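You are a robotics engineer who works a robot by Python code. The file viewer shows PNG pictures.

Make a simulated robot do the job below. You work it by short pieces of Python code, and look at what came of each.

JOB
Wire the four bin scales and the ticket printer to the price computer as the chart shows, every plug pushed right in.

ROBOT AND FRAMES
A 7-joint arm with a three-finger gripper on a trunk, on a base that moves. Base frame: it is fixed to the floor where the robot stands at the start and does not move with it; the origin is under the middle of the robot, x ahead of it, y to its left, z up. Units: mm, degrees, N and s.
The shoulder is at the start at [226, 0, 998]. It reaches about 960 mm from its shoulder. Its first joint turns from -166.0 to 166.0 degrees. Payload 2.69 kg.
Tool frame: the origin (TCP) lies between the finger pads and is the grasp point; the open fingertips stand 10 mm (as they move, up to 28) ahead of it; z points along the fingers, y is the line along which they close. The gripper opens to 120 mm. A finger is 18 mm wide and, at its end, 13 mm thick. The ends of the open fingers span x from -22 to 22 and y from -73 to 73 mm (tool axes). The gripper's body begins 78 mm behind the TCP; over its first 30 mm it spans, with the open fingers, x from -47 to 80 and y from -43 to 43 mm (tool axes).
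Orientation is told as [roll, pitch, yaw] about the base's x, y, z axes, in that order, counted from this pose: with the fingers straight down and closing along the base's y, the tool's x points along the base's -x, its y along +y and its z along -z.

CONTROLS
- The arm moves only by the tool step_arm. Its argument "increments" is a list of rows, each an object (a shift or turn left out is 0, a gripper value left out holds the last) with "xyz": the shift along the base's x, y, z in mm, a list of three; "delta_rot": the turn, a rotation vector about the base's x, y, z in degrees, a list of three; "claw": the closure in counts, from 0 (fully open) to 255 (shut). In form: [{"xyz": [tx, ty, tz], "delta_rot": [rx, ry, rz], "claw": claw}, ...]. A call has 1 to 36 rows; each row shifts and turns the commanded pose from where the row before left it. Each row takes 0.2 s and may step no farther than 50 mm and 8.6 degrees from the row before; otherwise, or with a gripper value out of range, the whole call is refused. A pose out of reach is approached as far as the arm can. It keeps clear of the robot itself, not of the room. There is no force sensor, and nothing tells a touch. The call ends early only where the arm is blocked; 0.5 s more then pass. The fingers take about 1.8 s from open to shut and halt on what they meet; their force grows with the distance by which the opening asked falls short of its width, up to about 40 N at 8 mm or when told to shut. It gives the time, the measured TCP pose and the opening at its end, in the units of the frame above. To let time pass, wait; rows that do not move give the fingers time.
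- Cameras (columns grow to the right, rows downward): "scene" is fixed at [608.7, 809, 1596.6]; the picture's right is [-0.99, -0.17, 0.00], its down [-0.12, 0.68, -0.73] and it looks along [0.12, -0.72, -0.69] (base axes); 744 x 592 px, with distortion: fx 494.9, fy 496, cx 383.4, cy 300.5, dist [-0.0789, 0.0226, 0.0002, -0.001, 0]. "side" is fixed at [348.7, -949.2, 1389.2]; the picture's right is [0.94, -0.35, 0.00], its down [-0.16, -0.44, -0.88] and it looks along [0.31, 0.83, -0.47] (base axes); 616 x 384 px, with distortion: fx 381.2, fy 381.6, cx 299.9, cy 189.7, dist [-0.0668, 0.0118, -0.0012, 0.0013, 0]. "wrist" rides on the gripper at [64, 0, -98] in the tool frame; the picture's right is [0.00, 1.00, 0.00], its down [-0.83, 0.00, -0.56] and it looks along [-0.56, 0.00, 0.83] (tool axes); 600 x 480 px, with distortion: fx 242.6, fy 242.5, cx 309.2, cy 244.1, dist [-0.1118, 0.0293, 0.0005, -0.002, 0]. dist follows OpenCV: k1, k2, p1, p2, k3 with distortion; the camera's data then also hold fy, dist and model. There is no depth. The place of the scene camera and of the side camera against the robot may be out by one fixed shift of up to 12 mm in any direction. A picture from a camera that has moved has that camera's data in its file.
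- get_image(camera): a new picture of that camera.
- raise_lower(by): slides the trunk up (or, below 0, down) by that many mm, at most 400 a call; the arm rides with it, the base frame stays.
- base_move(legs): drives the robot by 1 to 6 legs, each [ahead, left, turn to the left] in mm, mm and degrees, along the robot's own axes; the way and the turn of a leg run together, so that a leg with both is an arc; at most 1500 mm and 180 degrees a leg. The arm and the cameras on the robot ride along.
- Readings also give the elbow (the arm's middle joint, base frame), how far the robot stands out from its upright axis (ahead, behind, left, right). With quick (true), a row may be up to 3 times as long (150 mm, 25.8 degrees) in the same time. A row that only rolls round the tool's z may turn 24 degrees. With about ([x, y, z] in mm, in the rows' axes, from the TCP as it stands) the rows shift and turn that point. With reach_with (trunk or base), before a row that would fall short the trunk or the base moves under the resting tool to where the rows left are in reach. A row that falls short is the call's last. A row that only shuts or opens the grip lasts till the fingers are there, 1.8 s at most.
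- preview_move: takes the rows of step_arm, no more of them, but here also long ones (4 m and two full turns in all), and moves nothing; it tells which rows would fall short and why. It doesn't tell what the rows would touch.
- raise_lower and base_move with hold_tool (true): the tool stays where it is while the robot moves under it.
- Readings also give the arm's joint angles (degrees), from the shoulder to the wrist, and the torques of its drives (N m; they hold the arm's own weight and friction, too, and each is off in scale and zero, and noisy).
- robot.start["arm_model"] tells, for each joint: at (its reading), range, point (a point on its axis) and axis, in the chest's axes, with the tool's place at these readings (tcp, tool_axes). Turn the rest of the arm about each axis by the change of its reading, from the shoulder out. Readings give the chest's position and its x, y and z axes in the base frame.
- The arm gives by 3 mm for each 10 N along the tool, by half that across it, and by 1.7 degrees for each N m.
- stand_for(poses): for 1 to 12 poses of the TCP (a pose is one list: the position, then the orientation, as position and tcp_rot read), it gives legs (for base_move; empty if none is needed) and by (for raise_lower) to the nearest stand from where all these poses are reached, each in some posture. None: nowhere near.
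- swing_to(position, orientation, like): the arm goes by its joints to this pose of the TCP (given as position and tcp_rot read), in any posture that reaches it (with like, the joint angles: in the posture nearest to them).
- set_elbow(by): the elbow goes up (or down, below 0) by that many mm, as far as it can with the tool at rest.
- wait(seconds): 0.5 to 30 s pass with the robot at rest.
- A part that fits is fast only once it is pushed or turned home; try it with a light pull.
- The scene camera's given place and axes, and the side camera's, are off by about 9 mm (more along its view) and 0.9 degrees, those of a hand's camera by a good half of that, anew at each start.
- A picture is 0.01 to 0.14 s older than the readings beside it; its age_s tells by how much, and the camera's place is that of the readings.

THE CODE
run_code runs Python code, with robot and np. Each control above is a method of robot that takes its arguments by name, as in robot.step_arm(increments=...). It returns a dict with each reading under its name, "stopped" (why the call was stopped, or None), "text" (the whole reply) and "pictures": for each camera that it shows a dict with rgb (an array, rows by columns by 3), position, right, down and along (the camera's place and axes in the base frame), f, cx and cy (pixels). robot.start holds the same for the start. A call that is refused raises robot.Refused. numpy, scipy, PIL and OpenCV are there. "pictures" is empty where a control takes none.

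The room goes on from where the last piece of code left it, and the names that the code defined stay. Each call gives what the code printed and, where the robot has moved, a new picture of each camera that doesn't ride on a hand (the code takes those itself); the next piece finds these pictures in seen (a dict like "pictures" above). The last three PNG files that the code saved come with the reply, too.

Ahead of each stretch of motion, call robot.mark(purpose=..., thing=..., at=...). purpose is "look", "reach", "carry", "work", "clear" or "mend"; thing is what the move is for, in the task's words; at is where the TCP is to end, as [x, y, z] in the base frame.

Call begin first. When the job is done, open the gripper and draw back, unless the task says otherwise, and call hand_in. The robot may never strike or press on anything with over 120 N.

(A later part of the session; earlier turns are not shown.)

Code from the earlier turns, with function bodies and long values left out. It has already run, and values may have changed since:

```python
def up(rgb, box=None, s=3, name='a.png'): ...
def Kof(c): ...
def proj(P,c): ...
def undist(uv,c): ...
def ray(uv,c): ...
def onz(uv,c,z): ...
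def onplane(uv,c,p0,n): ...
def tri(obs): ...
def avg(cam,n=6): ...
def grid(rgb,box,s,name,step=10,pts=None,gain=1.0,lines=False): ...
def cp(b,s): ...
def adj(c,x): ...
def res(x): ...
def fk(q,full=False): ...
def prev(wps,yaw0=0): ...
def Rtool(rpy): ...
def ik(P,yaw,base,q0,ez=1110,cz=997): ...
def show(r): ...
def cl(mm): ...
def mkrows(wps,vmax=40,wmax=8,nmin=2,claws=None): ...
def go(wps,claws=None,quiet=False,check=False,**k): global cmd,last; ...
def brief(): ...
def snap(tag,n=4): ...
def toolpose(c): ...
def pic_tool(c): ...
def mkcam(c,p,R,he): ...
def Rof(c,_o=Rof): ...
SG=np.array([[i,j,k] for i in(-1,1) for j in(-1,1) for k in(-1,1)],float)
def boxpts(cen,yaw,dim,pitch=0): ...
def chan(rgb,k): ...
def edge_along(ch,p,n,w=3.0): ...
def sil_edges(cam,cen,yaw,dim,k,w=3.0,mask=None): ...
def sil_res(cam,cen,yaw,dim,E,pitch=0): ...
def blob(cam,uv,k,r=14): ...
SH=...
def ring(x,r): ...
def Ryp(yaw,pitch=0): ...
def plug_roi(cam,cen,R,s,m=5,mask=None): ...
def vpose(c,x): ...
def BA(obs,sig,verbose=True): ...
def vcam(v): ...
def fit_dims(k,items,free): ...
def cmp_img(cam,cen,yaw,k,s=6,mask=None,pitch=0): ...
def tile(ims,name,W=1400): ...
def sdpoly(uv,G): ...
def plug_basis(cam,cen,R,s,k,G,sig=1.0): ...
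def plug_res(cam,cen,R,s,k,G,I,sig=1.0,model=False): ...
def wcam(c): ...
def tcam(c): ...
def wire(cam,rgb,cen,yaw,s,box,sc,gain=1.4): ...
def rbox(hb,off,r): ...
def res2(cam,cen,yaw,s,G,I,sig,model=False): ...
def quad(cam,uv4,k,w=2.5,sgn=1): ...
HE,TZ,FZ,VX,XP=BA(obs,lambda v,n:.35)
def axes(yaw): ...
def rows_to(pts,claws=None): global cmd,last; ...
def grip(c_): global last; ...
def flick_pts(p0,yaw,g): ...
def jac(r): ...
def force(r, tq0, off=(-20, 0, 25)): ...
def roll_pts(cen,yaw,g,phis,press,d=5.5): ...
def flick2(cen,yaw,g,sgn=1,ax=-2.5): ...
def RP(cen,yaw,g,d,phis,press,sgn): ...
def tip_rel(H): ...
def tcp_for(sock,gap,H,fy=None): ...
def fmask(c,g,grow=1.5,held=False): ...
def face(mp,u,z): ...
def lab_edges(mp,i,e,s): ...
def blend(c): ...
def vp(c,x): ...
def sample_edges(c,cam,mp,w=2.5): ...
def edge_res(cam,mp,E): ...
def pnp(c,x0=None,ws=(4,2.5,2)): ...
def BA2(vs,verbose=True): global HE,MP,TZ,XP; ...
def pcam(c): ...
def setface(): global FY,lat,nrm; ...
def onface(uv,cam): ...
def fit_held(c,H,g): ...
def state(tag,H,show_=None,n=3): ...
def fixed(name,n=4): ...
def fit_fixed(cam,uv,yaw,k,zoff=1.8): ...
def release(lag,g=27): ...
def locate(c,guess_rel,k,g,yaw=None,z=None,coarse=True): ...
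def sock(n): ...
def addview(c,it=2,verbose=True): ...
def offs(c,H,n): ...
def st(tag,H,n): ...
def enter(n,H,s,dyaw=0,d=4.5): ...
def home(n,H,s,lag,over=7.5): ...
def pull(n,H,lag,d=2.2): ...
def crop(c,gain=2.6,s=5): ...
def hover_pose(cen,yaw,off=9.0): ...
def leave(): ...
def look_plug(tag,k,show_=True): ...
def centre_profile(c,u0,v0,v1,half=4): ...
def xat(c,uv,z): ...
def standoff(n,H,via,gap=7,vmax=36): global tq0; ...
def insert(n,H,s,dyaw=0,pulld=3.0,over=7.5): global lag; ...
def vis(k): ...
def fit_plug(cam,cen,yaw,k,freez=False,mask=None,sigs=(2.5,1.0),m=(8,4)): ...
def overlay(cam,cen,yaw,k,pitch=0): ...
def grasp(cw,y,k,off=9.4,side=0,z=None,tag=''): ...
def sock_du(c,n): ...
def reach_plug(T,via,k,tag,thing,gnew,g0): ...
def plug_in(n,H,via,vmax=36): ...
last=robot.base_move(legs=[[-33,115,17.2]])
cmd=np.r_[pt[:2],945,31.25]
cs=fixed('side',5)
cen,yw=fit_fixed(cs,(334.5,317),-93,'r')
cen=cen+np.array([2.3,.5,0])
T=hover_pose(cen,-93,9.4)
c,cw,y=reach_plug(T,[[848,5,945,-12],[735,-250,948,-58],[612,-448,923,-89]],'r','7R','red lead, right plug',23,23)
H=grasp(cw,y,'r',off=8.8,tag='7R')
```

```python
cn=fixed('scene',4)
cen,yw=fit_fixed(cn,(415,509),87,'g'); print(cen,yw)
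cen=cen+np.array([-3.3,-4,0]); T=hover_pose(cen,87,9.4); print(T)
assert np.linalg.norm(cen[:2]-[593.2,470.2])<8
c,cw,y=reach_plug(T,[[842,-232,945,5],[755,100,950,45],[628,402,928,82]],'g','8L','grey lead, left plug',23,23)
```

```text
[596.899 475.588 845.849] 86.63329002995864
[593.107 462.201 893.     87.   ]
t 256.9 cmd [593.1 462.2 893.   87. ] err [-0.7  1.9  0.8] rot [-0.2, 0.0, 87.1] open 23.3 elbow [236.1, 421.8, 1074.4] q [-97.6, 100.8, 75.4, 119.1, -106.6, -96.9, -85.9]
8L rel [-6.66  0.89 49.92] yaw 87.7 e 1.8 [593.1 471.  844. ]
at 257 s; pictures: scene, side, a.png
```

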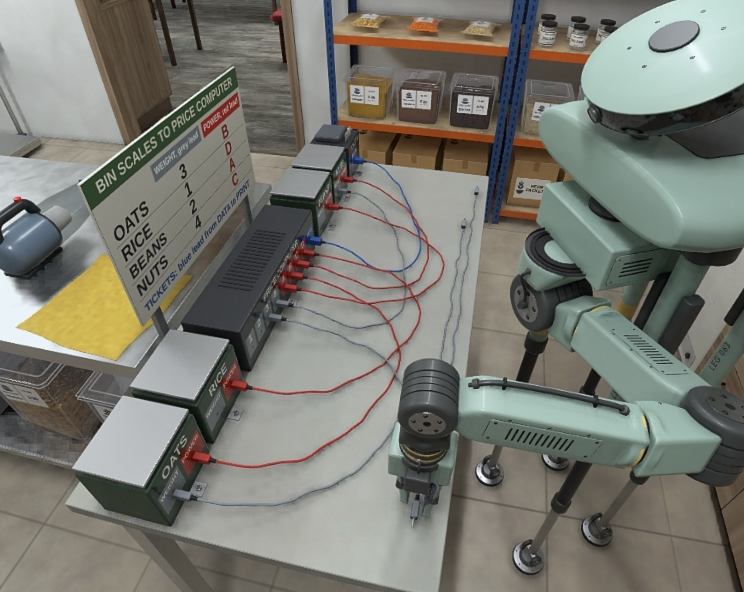

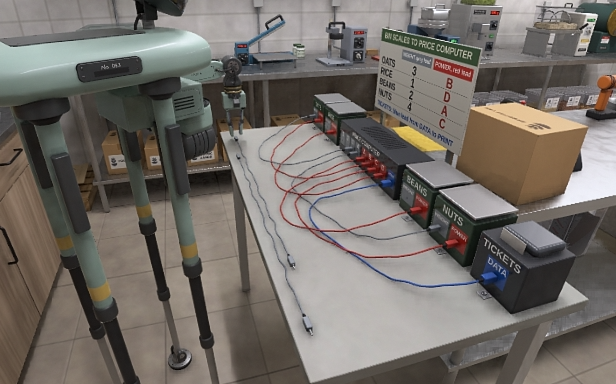

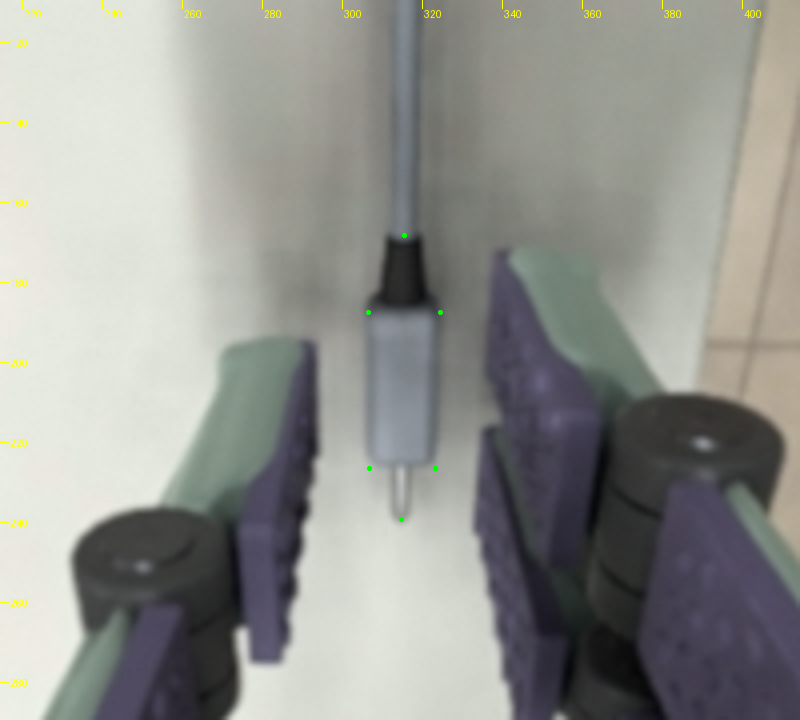

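```python
H=grasp(cw,y,'g',off=9.8,tag='8L')
c,s,ok=plug_in('2',H,[[597,460,897,81],[700,422,932,35],[810,332,943,-14],[866,234,937,-20],[873,191,923,-5]],vmax=34)
```

```text
grip 11.7 rel [-8.54 -0.07 26.57] dyaw 0.1 e 1.9 zerr 1.5
t 263.8 cmd [894.4 185.9 909.5  -2.6] err [0.7 1.6 0.3] rot [-0.2, -0.1, -2.7] open 11.7 elbow [601.7, 392.2, 1096.4] q [-35.2, 105.2, 81.3, 98.3, -106.5, -95.9, -37.4]
2 offset [-6.48  1.28 -0.19] edges 338 x [-0.37  0.94 -0.14 -0.04  0.02 -0.03]
 socket du 0.15 sleeve shift px -1.17
  2 in depth,du,dz [ 3.52  0.22 -0.12] F [ 2.1 -0.8  0.7] lag 0.4
  2 home depth,du,dz [14.03  0.3  -0.16] F [21.7 -1.2  3.4] lag 7.2
  2 pull depth,du,dz [14.05  0.28 -0.08] F [-5.1 -1.2  2.9] lag -2.8
HOLDS
at 267 s; pictures: scene, side, a.png
```

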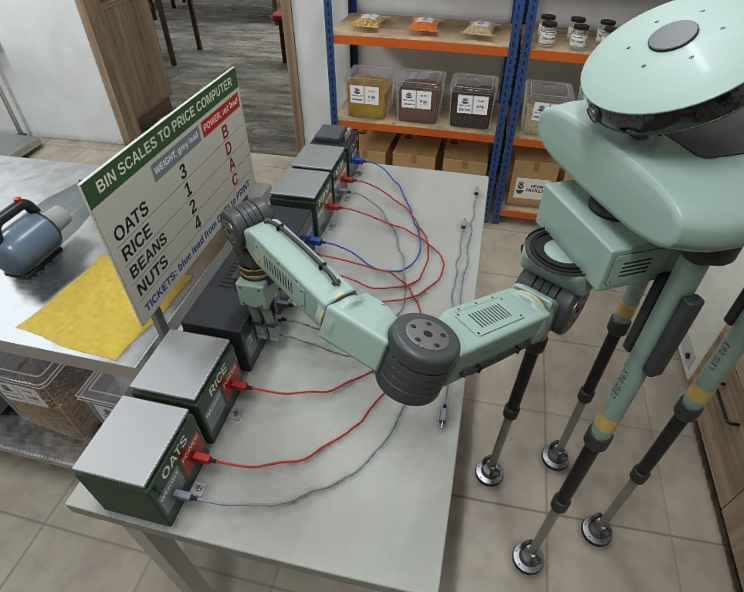

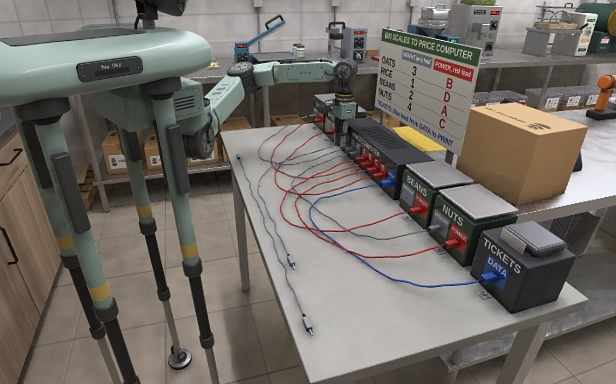

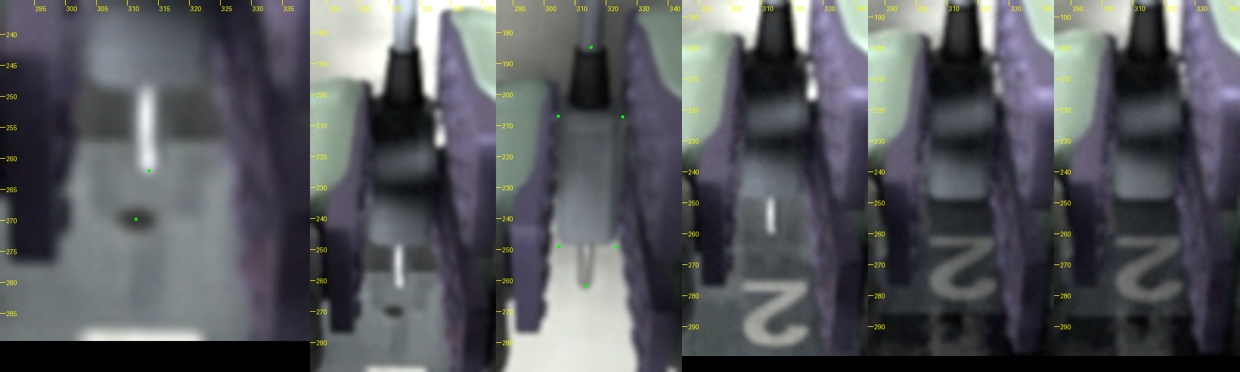

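```python
cs=fixed('side',6)
grid(cs['rgb'],(220,125,400,345),5,'a.png',step=20)
cen,yw=fit_fixed(cs,(291,261),-93,'g'); print(cen,yw)
```

```text
[ 556.769 -319.325  845.857] -93.39516807172721
at 267 s; pictures: a.png
```

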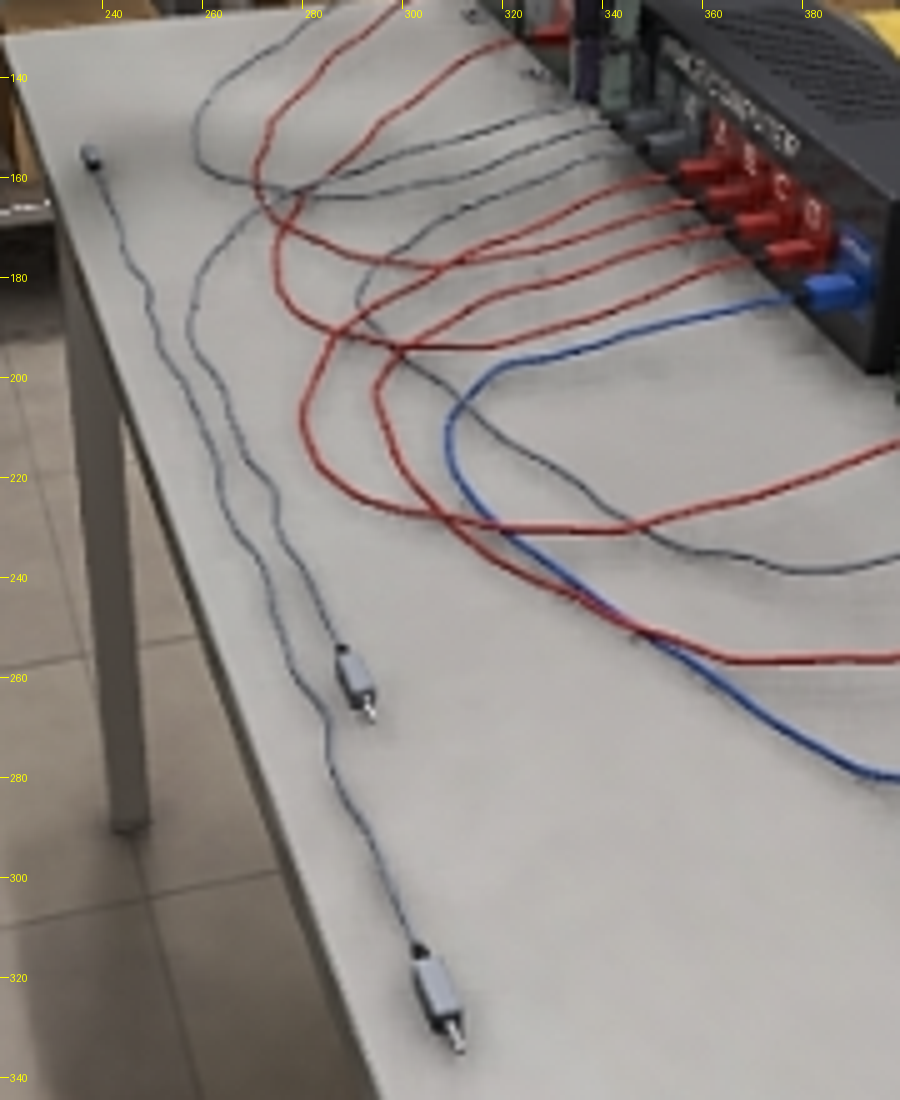

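```python
cen=cen+np.array([2.3,.3,0]); T=hover_pose(cen,-93,9.4); print(T)
c,cw,y=reach_plug(T,[[852,140,946,-12],[735,-70,949,-55],[592,-268,924,-89]],'g','8R','grey lead, right plug',23,23)
```

```text
[ 559.561 -309.638  893.     -93.   ]
t 271.4 cmd [ 559.6 -309.6  893.   -93. ] err [ 0.1  1.1 -0.4] rot [0.0, 0.2, -92.8] open 23.1 elbow [728.3, 15.5, 1115.1] q [35.7, 108.4, 82.5, 110.8, -109.9, -90.3, -29.8]
8R rel [-10.82  -0.77  48.49] yaw -92.2 e 1.8 [ 558.2 -319.6  844.1]
at 271 s; pictures: scene, side, a.png
```

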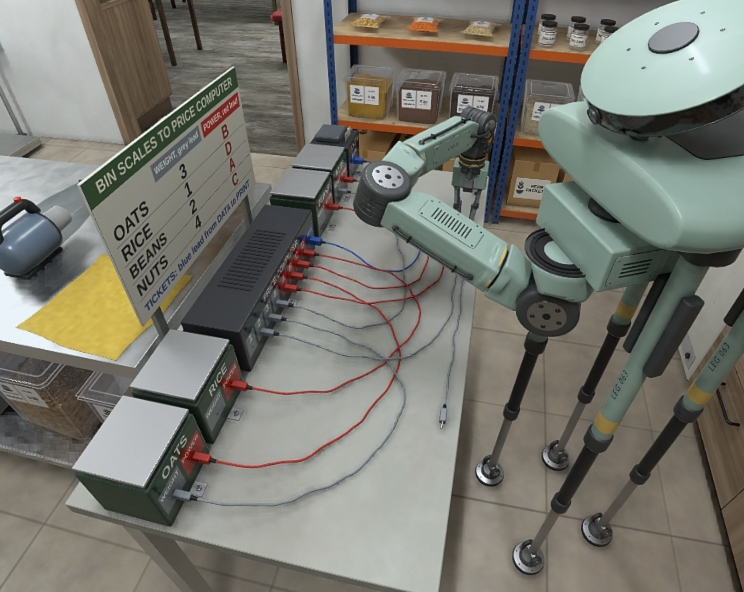

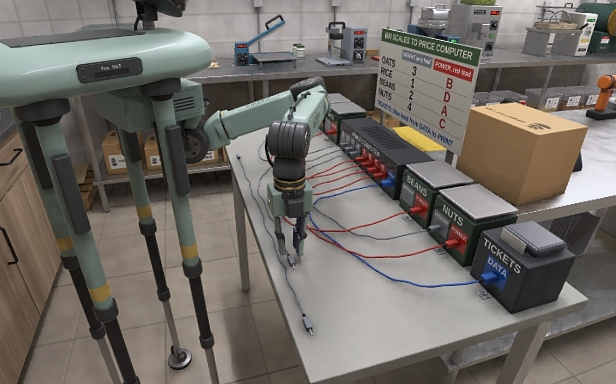

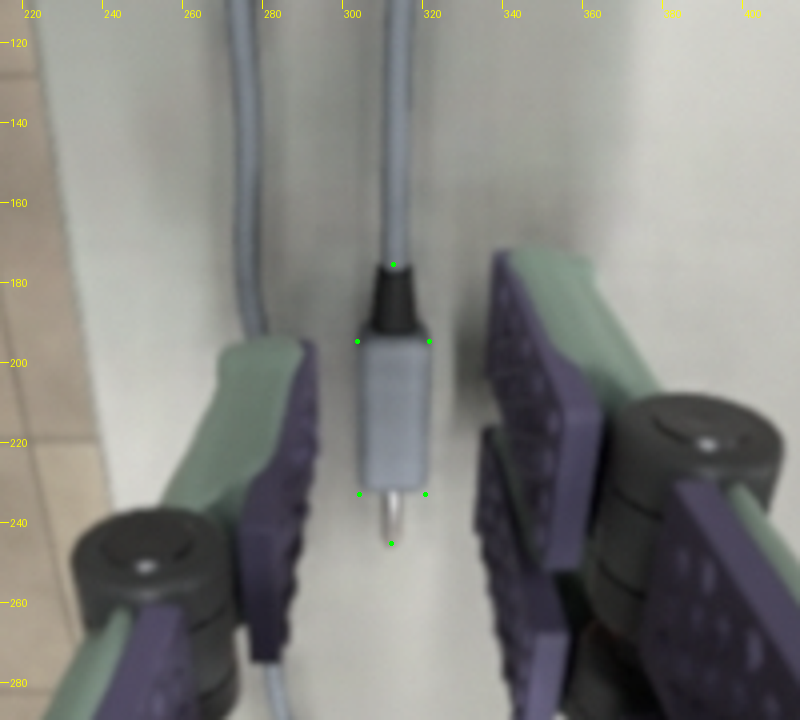

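```python
H=grasp(cw,y,'g',z=871.7,off=8.6,tag='8R')
c,s,ok=plug_in('BEANS_W',H,[[563,-310,899,-86],[690,-295,934,-42],[806,-248,936,-2]],vmax=34)
```

```text
grip 12.0 rel [-9.71  0.03 27.42] dyaw -0.5 e 2.0 zerr -0.6
t 277.4 cmd [ 875.6 -215.9  910.3   -2. ] err [ 0.1  1.3 -0.2] rot [0.2, -0.3, -2.0] open 12.0 elbow [742.3, 119.7, 1115.7] q [17.5, 108.9, 89.9, 80.4, -108.3, -93.3, -71.3]
BEANS_W offset [-6.44  1.21 -0.25] edges 287 x [-0.03  0.27 -0.21  0.    0.03 -0.03]
 socket du 0.12 sleeve shift px 0.3
  BEANS_W in depth,du,dz [3.56 0.65 0.52] F [ 2.8 -2.1 -0.3] lag 0.4
  BEANS_W home depth,du,dz [13.53  0.53  0.45] F [18.3 -5.6  0.1] lag 7.3
  BEANS_W pull depth,du,dz [13.53  0.58  0.58] F [-3.7  0.2  0.4] lag -2.5
HOLDS
at 280 s; pictures: scene, side, a.png
```

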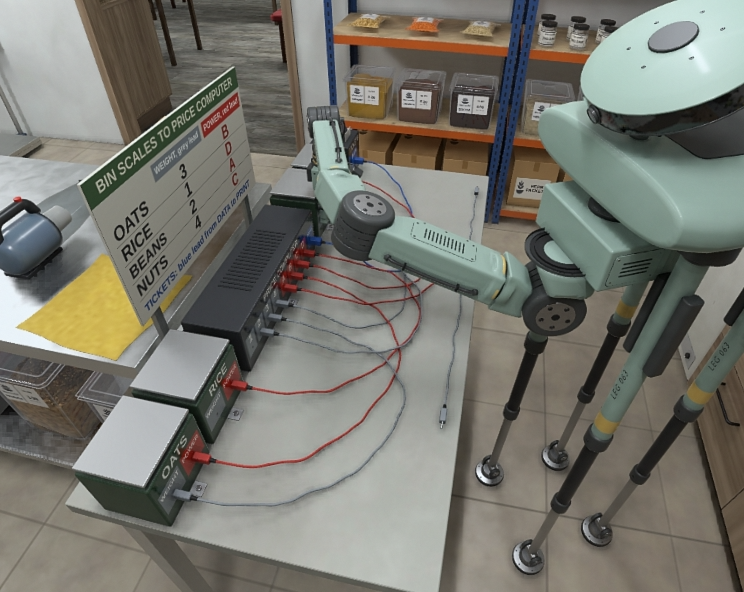

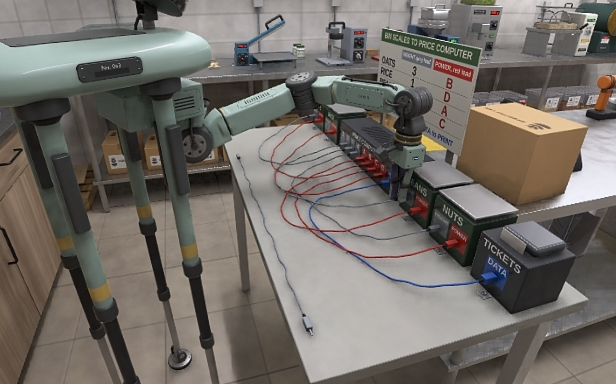

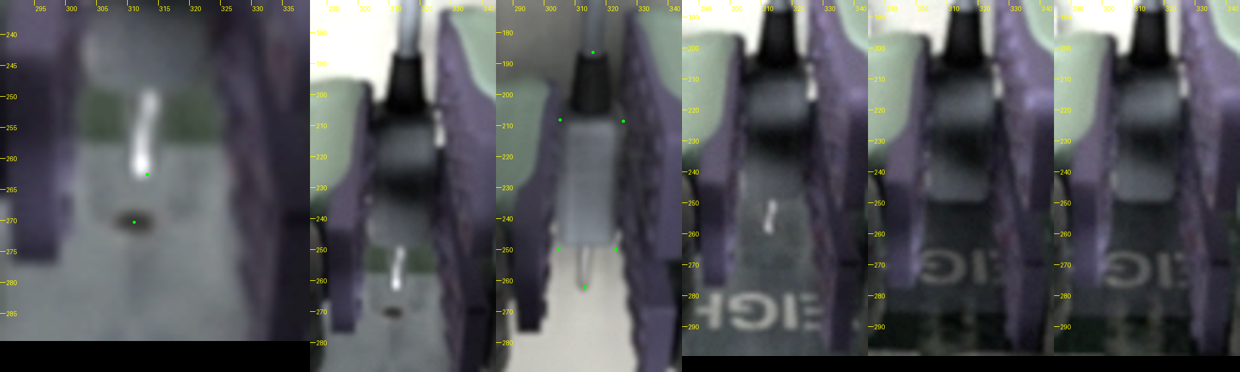

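```python
cs=fixed('side',5)
cen,yw=fit_fixed(cs,(307,323),-93,'g'); print(cen,yw)
assert np.linalg.norm(cen[:2]-[528,-499])<8 and abs(yw+93)<8
cen=cen+np.array([2.1,0,0]); T=hover_pose(cen,-93,9.4); print(T)
c,cw,y=reach_plug(T,[[832,-245,943,-13],[690,-365,944,-57],[562,-465,920,-89]],'g','9R','last grey lead, right plug',23,23)
```

```text
[ 526.457 -499.027  845.852] -93.56504792165713
[ 529.049 -489.64   893.     -93.   ]
t 284.5 cmd [ 529.  -489.6  893.   -93. ] err [0.4 1.9 0.4] rot [0.3, -0.1, -92.8] open 22.7 elbow [639.6, -145.3, 1083.5] q [66.0, 104.0, 88.7, 71.5, -102.7, -95.7, -20.4]
9R rel [-10.88  -0.06  48.86] yaw -92.1 e 1.6 [ 529.3 -499.5  844.1]
at 285 s; pictures: scene, side, a.png
```

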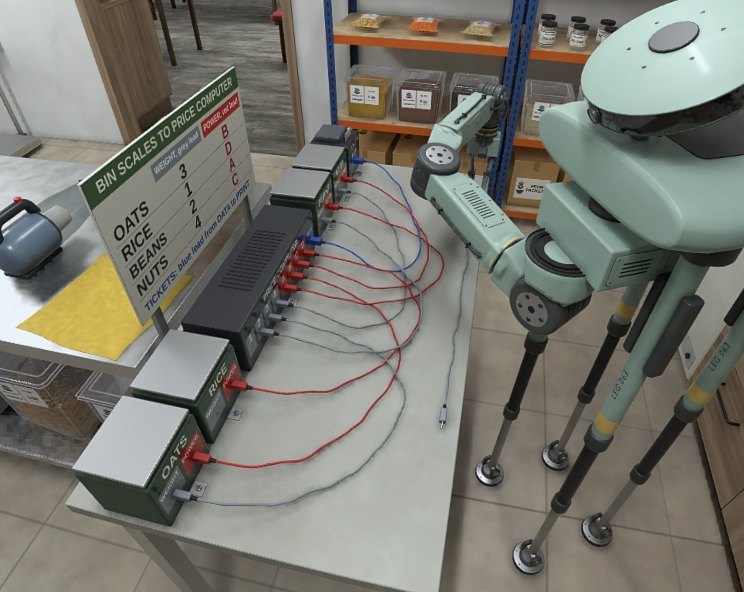

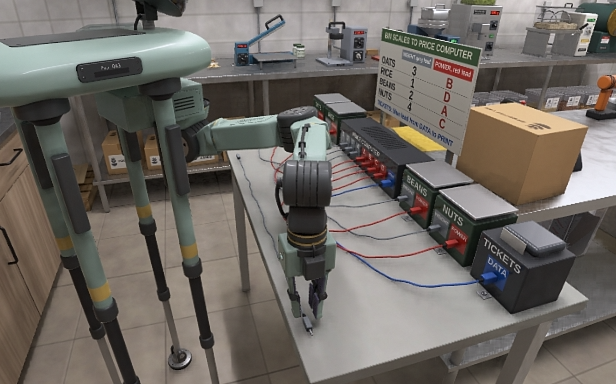

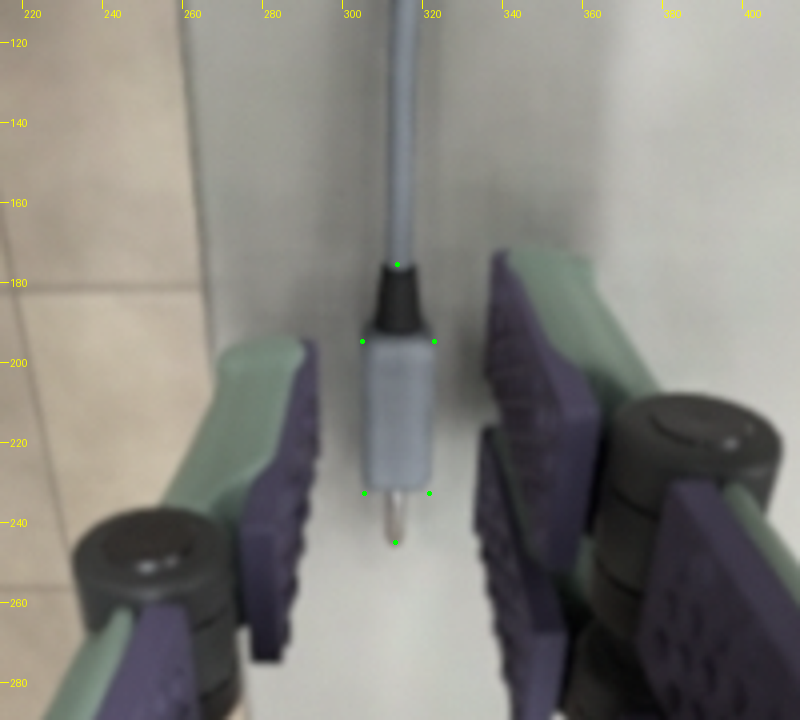

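```python
H=grasp(cw,y,'g',off=8.7,tag='9R')
c,s,ok=plug_in('1',H,[[533,-489,896,-86],[672,-442,936,-40],[795,-290,946,8],[848,-40,946,18],[864,150,940,17],[876,221,924,3]],vmax=38)
```

```text
grip 12.1 rel [-9.41  0.11 25.17] dyaw 0.7 e 1.9 zerr -0.9
t 293.3 cmd [895.4 227.8 908.1  -3.2] err [ 0.6  1.6 -0.1] rot [0.0, 0.0, -3.4] open 12.1 elbow [588.5, 406.8, 1073.0] q [-37.8, 100.4, 78.4, 96.4, -101.9, -100.2, -32.2]
1 offset [-6.    1.15  0.06] edges 303 x [ 0.52  0.44  0.32  0.02 -0.04  0.04]
 socket du -0.1 sleeve shift px 0.2
  1 in depth,du,dz [3.19 1.17 0.47] F [ 1.9 -2.  -0.7] lag 0.3
  1 home depth,du,dz [13.32  0.98  0.28] F [23.8 -2.5 -2.1] lag 7.5
  1 pull depth,du,dz [13.32  0.97  0.47] F [-7.2 -3.6  1.4] lag -2.4
HOLDS
at 296 s; pictures: scene, side, a.png
```

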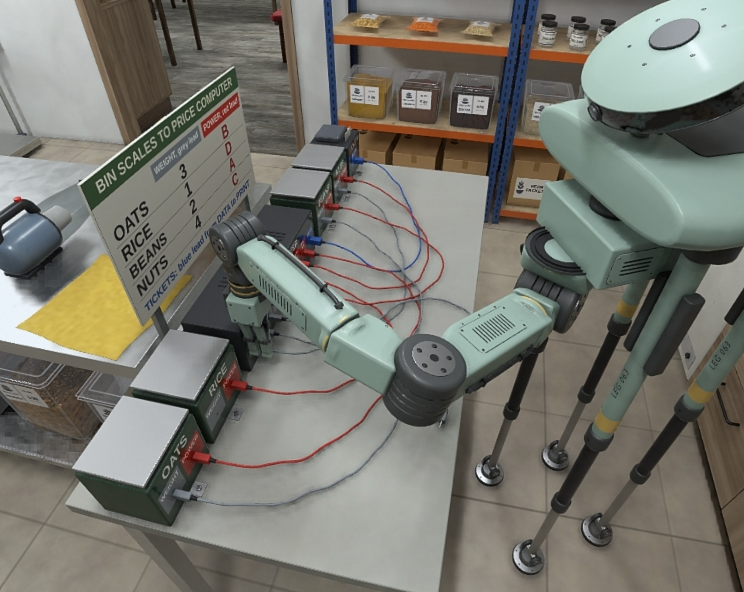

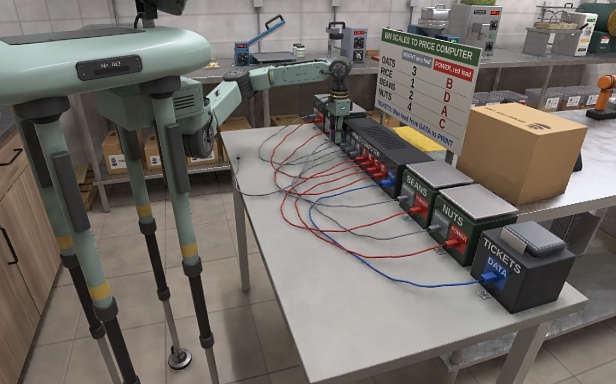

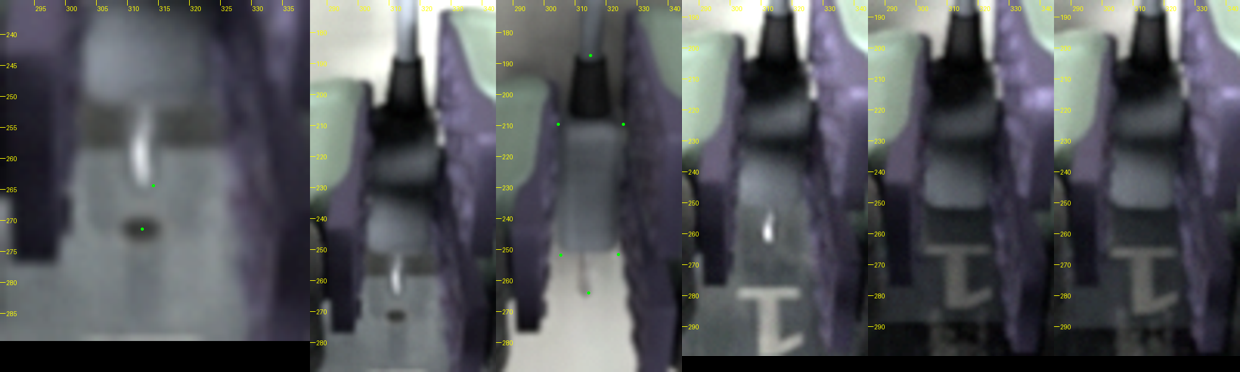

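```python
cs=fixed('side',8); cn=fixed('scene',6)
pts=proj([[565,292,846]],cs); print(pts)
a=grid(cs['rgb'],(215,140,285,210),10,None,pts=pts,gain=1.3)
b=grid(cn['rgb'],(420,395,470,445),12,None,pts=proj([[568,295.5,846]],cn))
tile([a,b],'a.png')
print(fit_fixed(cs,pts[0],87,'g'))
```

```text
[[237.124 156.292]]
(array([564.666, 291.165, 845.847]), np.float64(88.08209026741784))
at 296 s; pictures: a.png
```

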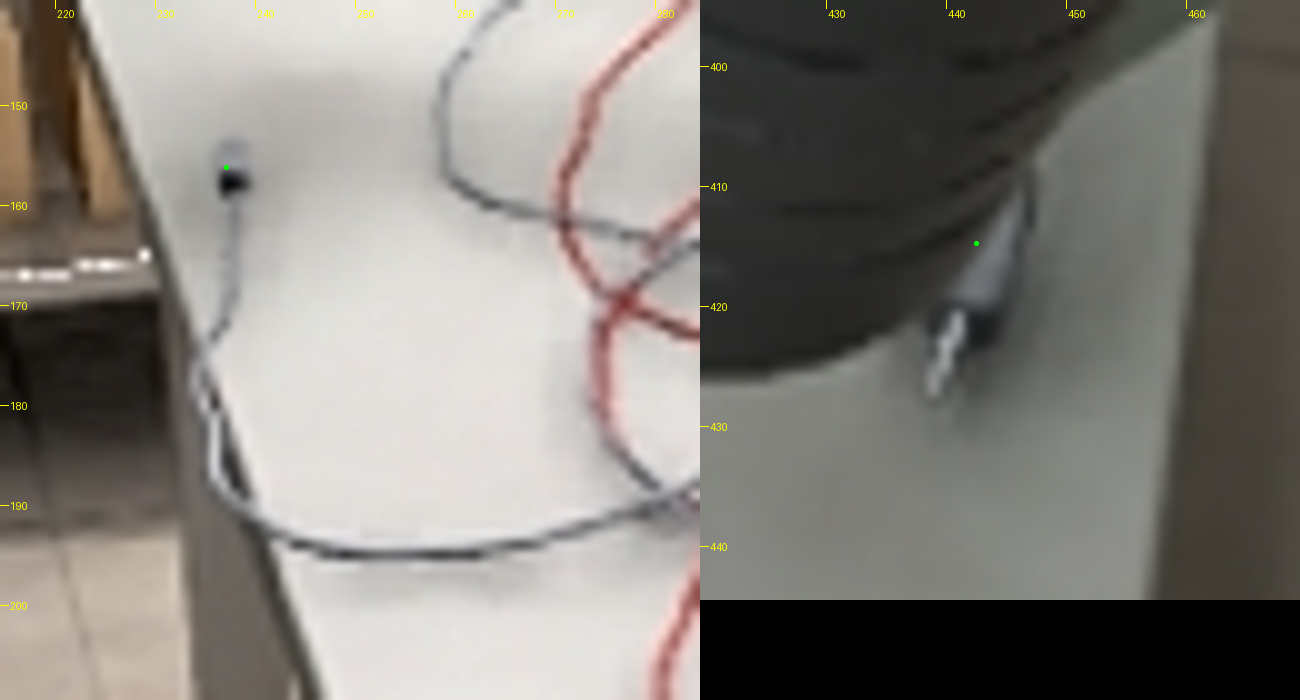

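```python
P=onz([(438.8,427.3),(441.0,420.8),(446.5,409.0)],cn,845.8); print(P)
d=P[0]-P[1]; print(np.degrees(np.arctan2(d[1],d[0]))); d=P[0]-P[2]; print(np.degrees(np.arctan2(d[1],d[0])))
Q=onz([(237.9,157.5),(238.1,160),(238.0,166),(237,171)],cs,841); print(Q, np.degrees(np.arctan2(*(Q[1]-Q[2])[1::-1])))
for y0 in (65,72,78): print(fit_fixed(cs,(237.7,156.3),y0,'g'))
# overlay
for yy in (70,):
    cen=P[1]-14*axes(yy)[0]; print(cen)
    q=proj(cen+np.vstack([SG*np.array(SH['g'][:3])/2,[[28,0,0],[-26,0,0]]])@Ryp(yy).T,cn)
    grid(cn['rgb'],(425,395,465,440),16,'a.png',pts=q,gain=1.3)
```

```text
[[572.497 322.316 845.8  ]
 [569.743 308.35  845.8  ]
 [561.877 281.788 845.8  ]]
78.84455912203329
75.31627722392854
[[567.442 291.959 841.   ]
 [563.566 270.184 841.   ]
 [552.833 221.026 841.   ]
 [541.548 183.478 841.   ]] 77.68354200009784
(array([574.171, 289.436, 845.847]), np.float64(47.54559765529018))
(array([567.179, 291.497, 845.847]), np.float64(77.94843300881062))
(array([567.178, 291.495, 845.847]), np.float64(77.94501998065384))
[564.955 295.195 845.8  ]
at 296 s; pictures: a.png
```

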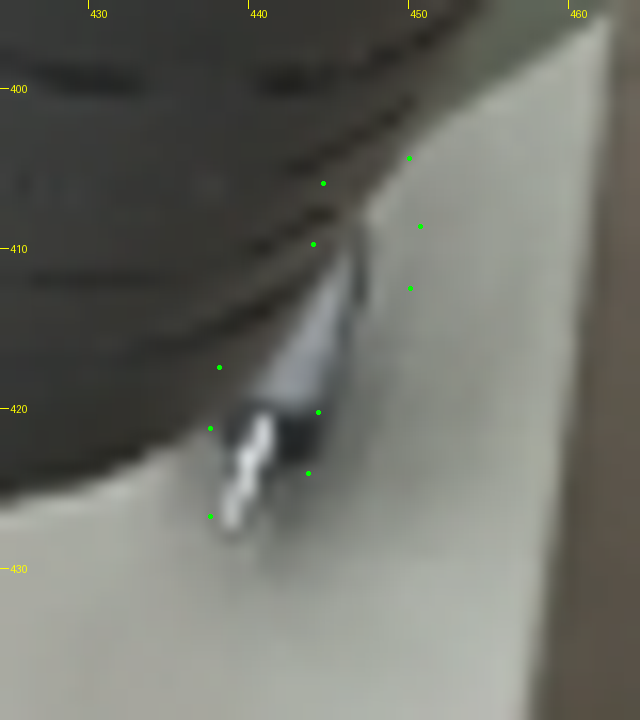

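```python
T=hover_pose([564.2,291,845],78,9.4); print(T)
via=[[845,250,944,12],[630,292,930,68]]
rows,Q=mkrows(leave()+via+[T,T-np.r_[0,0,23.5,0]],vmax=46); print(robot.preview_move(increments=rows)['text'][:500])
c,cw,y=reach_plug(T,via,'g','9L','last grey lead, left plug',23,23)
```

```text
[562.246 281.805 893.     78.   ]
would fall short: row 13, 14 (row 13: joint 4 at its end (1 is at the shoulder); short by 8.0 mm and 0.0 degrees; the last pose is in reach with the trunk moved by -50.0 mm; with reach_with the robot looks for a place from which the rows are in reach)
t 300.4 cmd [562.2 281.8 893.   78. ] err [0.4 2.4 0.6] rot [-0.3, -0.3, 78.0] open 22.9 elbow [230.9, 418.9, 1081.7] q [-98.3, 100.7, 62.8, 146.9, -118.3, -95.0, -105.4]
9L rel [-8.58  0.61 49.64] yaw 78.3 e 1.9 [565.  292.6 844. ]
at 300 s; pictures: scene, side, a.png
```

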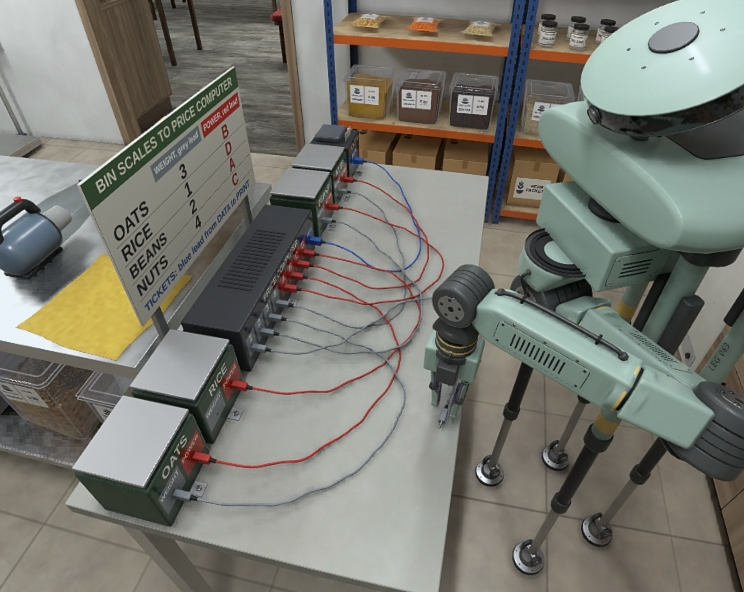

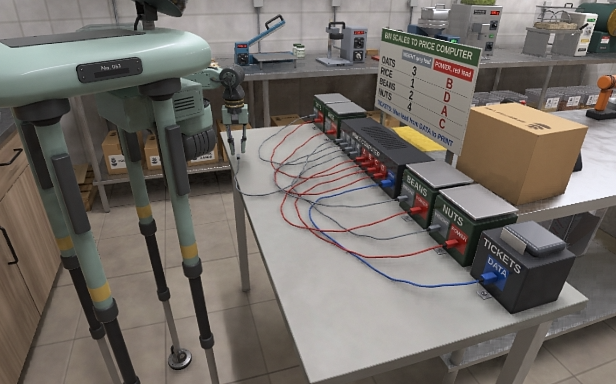

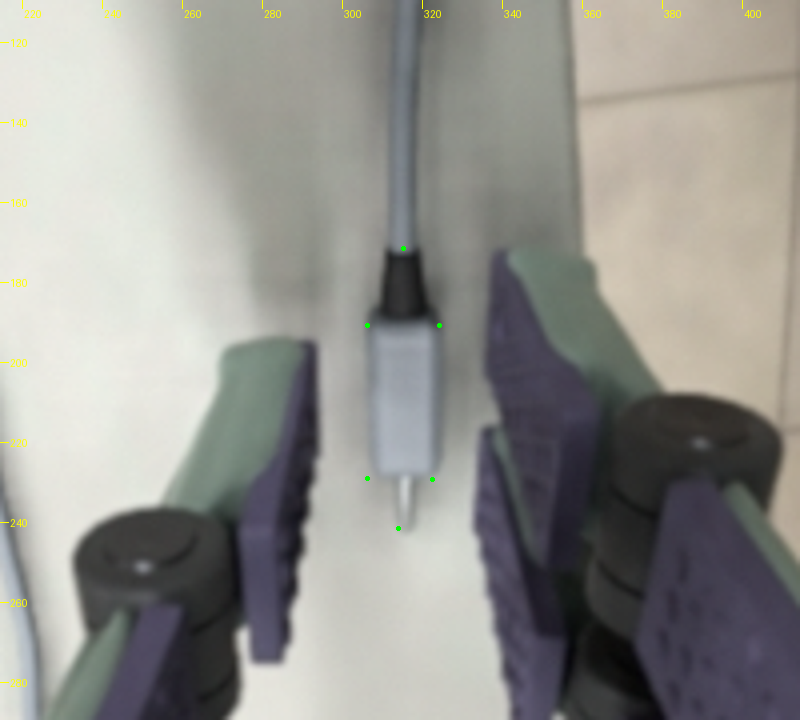

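```python
print(robot.preview_move(increments=[{'xyz':[.3,.5,-5]},{'xyz':[.3,.6,-9]},{'xyz':[0,0,-6]},{'xyz':[0,0,-3.4]}])['text'])
print({k:v for k,v in last.items() if k not in('pictures','text')})
print([ (j['range']) for j in robot.start['arm_model']['joints']] if 'joints' in robot.start['arm_model'] else robot.start['arm_model'])
```

```text
would fall short: row 2, 4 (row 2: joint 4 at its end (1 is at the shoulder); short by 10.0 mm and 0.0 degrees; the last pose is in reach with the trunk moved by -50.0 mm; with reach_with the robot looks for a place from which the rows are in reach)
{'stopped': None, 't': 300.4, 'position': [562.6, 284.2, 893.6], 'tcp_rot': [-0.3, -0.3, 78.0], 'opening': 22.9, 'joint angles': [-98.3, 100.7, 62.8, 146.9, -118.3, -95.0, -105.4], 'joint torques': [0.53, 10.79, -5.78, -4.2, -0.17, -0.15, 0.01], 'elbow': [230.9, 418.9, 1081.7], "joints allow a turn about the tool's z of": [280.0, -50.0], 'trunk travel left (down, up)': [-575.0, 38.0], 'robot x, y, heading': [193.9, 10.7, 25.2], 'stands out': [500.0, 306.0, 426.0, 306.0], 'chest position': [307.0, 66.9, 997.5], 'chest axes': [[0.9057, 0.4239, -0.0001], [-0.4239, 0.9057, 0.0], [0.0001, 0.0, 1.0]]}
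{'at': [5.18, 107.64, 61.75, 116.82, 60.54, 105.4, 49.48], 'range': [[-164.0, 164.0], [-66.0, 124.0], [-147.0, 147.0], [2.0, 147.0], [-164.0, 164.0], [-115.0, 115.0], [-172.0, 172.0]], 'point': [[100.0, 0.0, 100.0], [100.0, 0.0, 0.0], [202.5, -9.3, 32.7], [433.8, -61.5, 125.0], [388.0, -162.3, 172.4], [234.5, -341.7, 237.4], [234.5, -341.7, 167.4]], 'axis': [[0.0, 0.0, -1.0], [-0.0904, -0.9959, 0.0], [0.9491, -0.0861, 0.3031], [0.2231, -0.4956, -0.8394], [-0.6268, -0.7325, 0.2658], [0.7598, -0.6502, -0.0002], [-0.0004, -0.0002, -1.0]], 'slides': [False, False, False, False, False, False, False], 'tcp': [234.4, -341.7, 2.0], 'tool_axes': [[-1.0, 0.0006, 0.0004], [0.0006, 1.0, -0.0002], [-0.0004, -0.0002, -1.0]]}
at 300 s; pictures: scene, side
```

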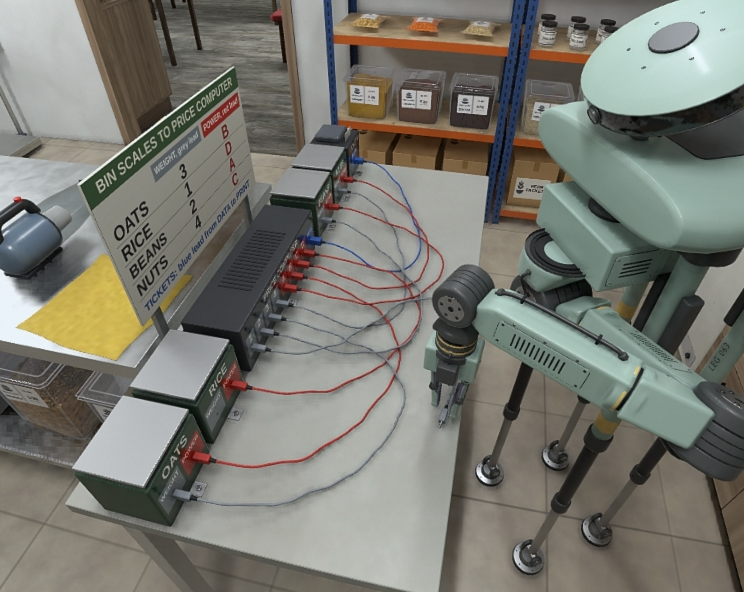

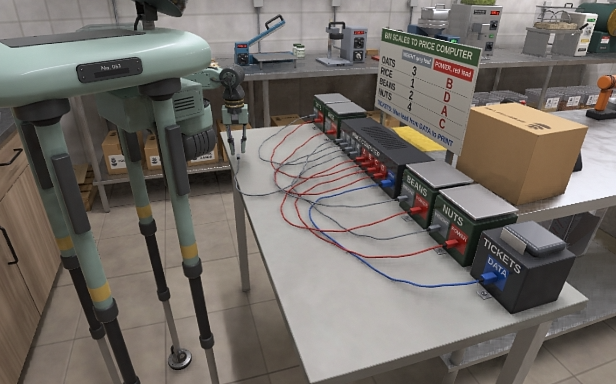

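```python
robot.mark(purpose='reach',thing='last grey lead, left plug',at=[562.2,281.8,870])
last=robot.raise_lower(by=-23.2); cmd[2]-=23.2; brief(); print(last['stopped'],last['chest position'])
assert abs(last['position'][2]-870)<1.8 and np.linalg.norm(np.array(last['position'][:2])-[562.6,284.2])<2.5
k='g'; off=8.6
o=grip(255); c=snap('9Lgrip',3); dz=(pic_tool(c)[0][2]+last['position'][2])/2-cmd[2]; zrel=cmd[2]+(.4 if abs(dz)<1.3 else .7)*dz-TZ-SH[k][2]/2
H,e,ov=fit_held(c,dict(k=k,rel=np.array([-off,0,zrel]),dyaw=0),o); print(' grip',o,'rel',H['rel'].round(2),'dyaw',round(H['dyaw'],1),'e',round(e,1),'zerr',round(dz,1))
H['img']=grid(c['rgb'],(285,170,345,290),5,'a.png',gain=1.6,pts=ov); H['c']=c
H['ok']=abs(o-SH[k][1]-.3)<1.3 and -12.5<H['rel'][0]<-7.6 and abs(H['dyaw'])<6; print(H['ok']); brief()
```

```text
t 301.3 cmd [562.2 281.8 869.8  78. ] err [0.9 2.7 0.9] rot [-0.2, -0.3, 78.0] open 22.9 elbow [231.9, 420.8, 1061.8] q [-98.4, 100.8, 63.7, 147.1, -117.7, -94.6, -105.2]
None [306.7, 67.4, 978.6]
 grip 12.1 rel [-7.6  -1.62 25.81] dyaw -3.8 e 2.4 zerr 0.1
True
t 302.2 cmd [562.2 281.8 869.8  78. ] err [1.  2.7 0.9] rot [-0.2, -0.3, 78.0] open 12.1 elbow [231.9, 420.8, 1061.8] q [-98.4, 100.8, 63.6, 147.1, -117.7, -94.6, -105.2]
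at 302 s; pictures: scene, side, a.png
```

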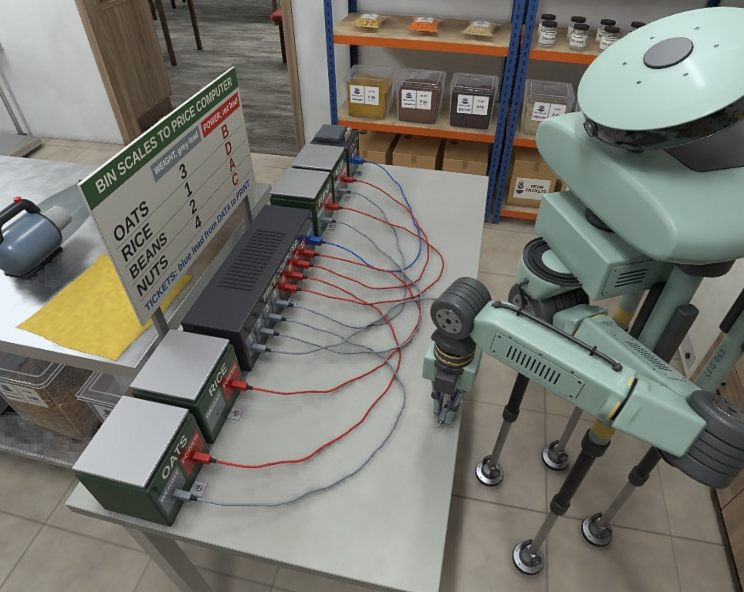

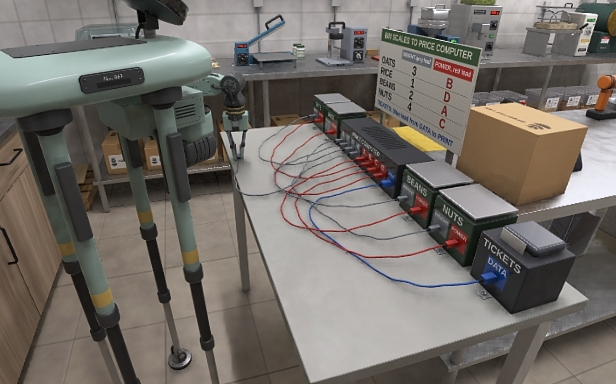

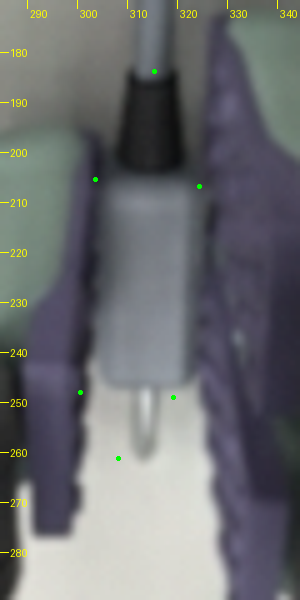

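```python
best=None
for x0 in (-7.3,-7.7,-8.1):
    for dy in (0,.4):
        H1,e,ov=fit_held(c,dict(k='g',rel=np.array([x0,0,zrel]),dyaw=dy),o); print(x0,dy,H1['rel'].round(2),round(H1['dyaw'],2),round(e,2))
        if best is None or e<best[1]: best=(H1,e,ov)
H,e,ov=best; H['img']=grid(c['rgb'],(285,170,345,290),5,'a.png',gain=1.6,pts=ov); H['c']=c; H['ok']=True
```

```text
-7.3 0 [-7.6  -1.62 25.81] -3.84 2.44
-7.3 0.4 [-7.6  -1.6  25.81] -3.79 2.44
-7.7 0 [-7.6  -1.62 25.81] -3.84 2.44
-7.7 0.4 [-7.6  -1.62 25.81] -3.83 2.44
-8.1 0 [-7.6  -1.62 25.81] -3.84 2.44
-8.1 0.4 [-7.6  -1.62 25.81] -3.84 2.44
at 302 s; pictures: a.png
```

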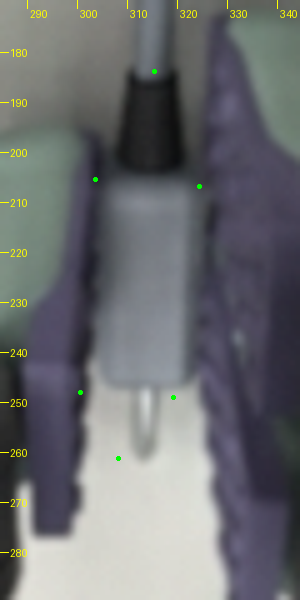

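```python
Rf=np.diag([-1.,1,-1]); camw=mkcam(c,np.zeros(3),Rf,HE)
H=dict(k='g',rel=np.array([-7.6,-.12,zrel]),dyaw=0.,c=c,ok=True)
ov=overlay(camw,Rf@H['rel'],0.,'g'); print(ov)
H['img']=grid(c['rgb'],(285,170,345,290),5,None,gain=1.6,pts=ov)
grid(c['rgb'],(290,175,340,270),10,'a.png',gain=1.4,pts=ov,step=5)
```

```text
[[304.594 205.93 ]
 [325.493 206.144]
 [304.66  248.491]
 [323.359 248.639]
 [313.437 261.229]
 [315.255 183.639]]
at 302 s; pictures: a.png
```

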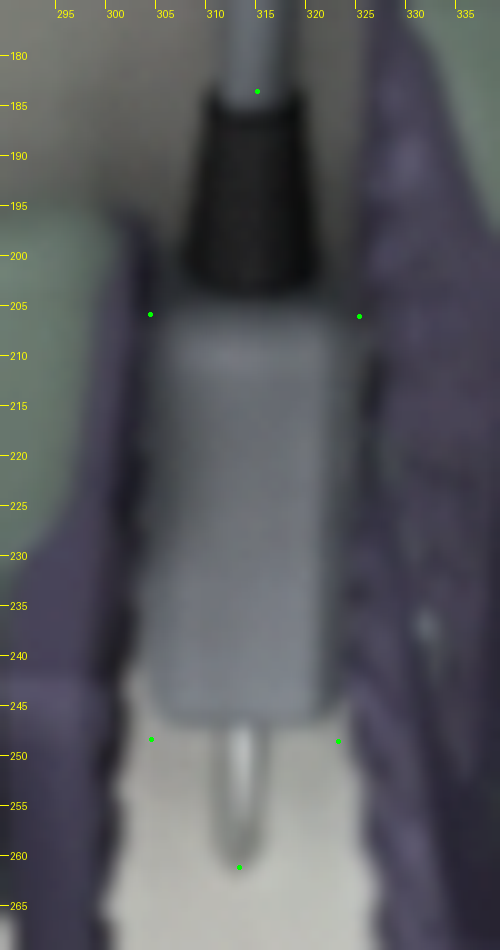

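```python
c,s,ok=plug_in('RICE_W',H,[[568,287,897,73],[700,345,930,35],[835,380,926,2]],vmax=34)
```

```text
t 305.6 cmd [904.  383.4 908.7  -2.5] err [0.3 3.2 0.2] rot [0.0, 0.2, -2.3] open 12.1 elbow [552.6, 421.5, 1062.1] q [-43.9, 103.1, 80.3, 78.4, -101.1, -102.1, -9.3]
RICE_W offset [-5.69  1.88  0.05] edges 210 x [ 0.17 -1.16 -0.26 -0.02  0.   -0.01]
 socket du -0.05 sleeve shift px -0.55
  RICE_W in depth,du,dz [ 2.94 -0.02  1.19] F [ 2.6 -1.4  0.6] lag 0.1
  RICE_W home depth,du,dz [13.35  0.2   1.18] F [25.   1.3  1.6] lag 8.0
  RICE_W pull depth,du,dz [13.38  0.13  1.23] F [-2.4 -1.9  0.8] lag -2.9
HOLDS
at 309 s; pictures: scene, side, a.png
```

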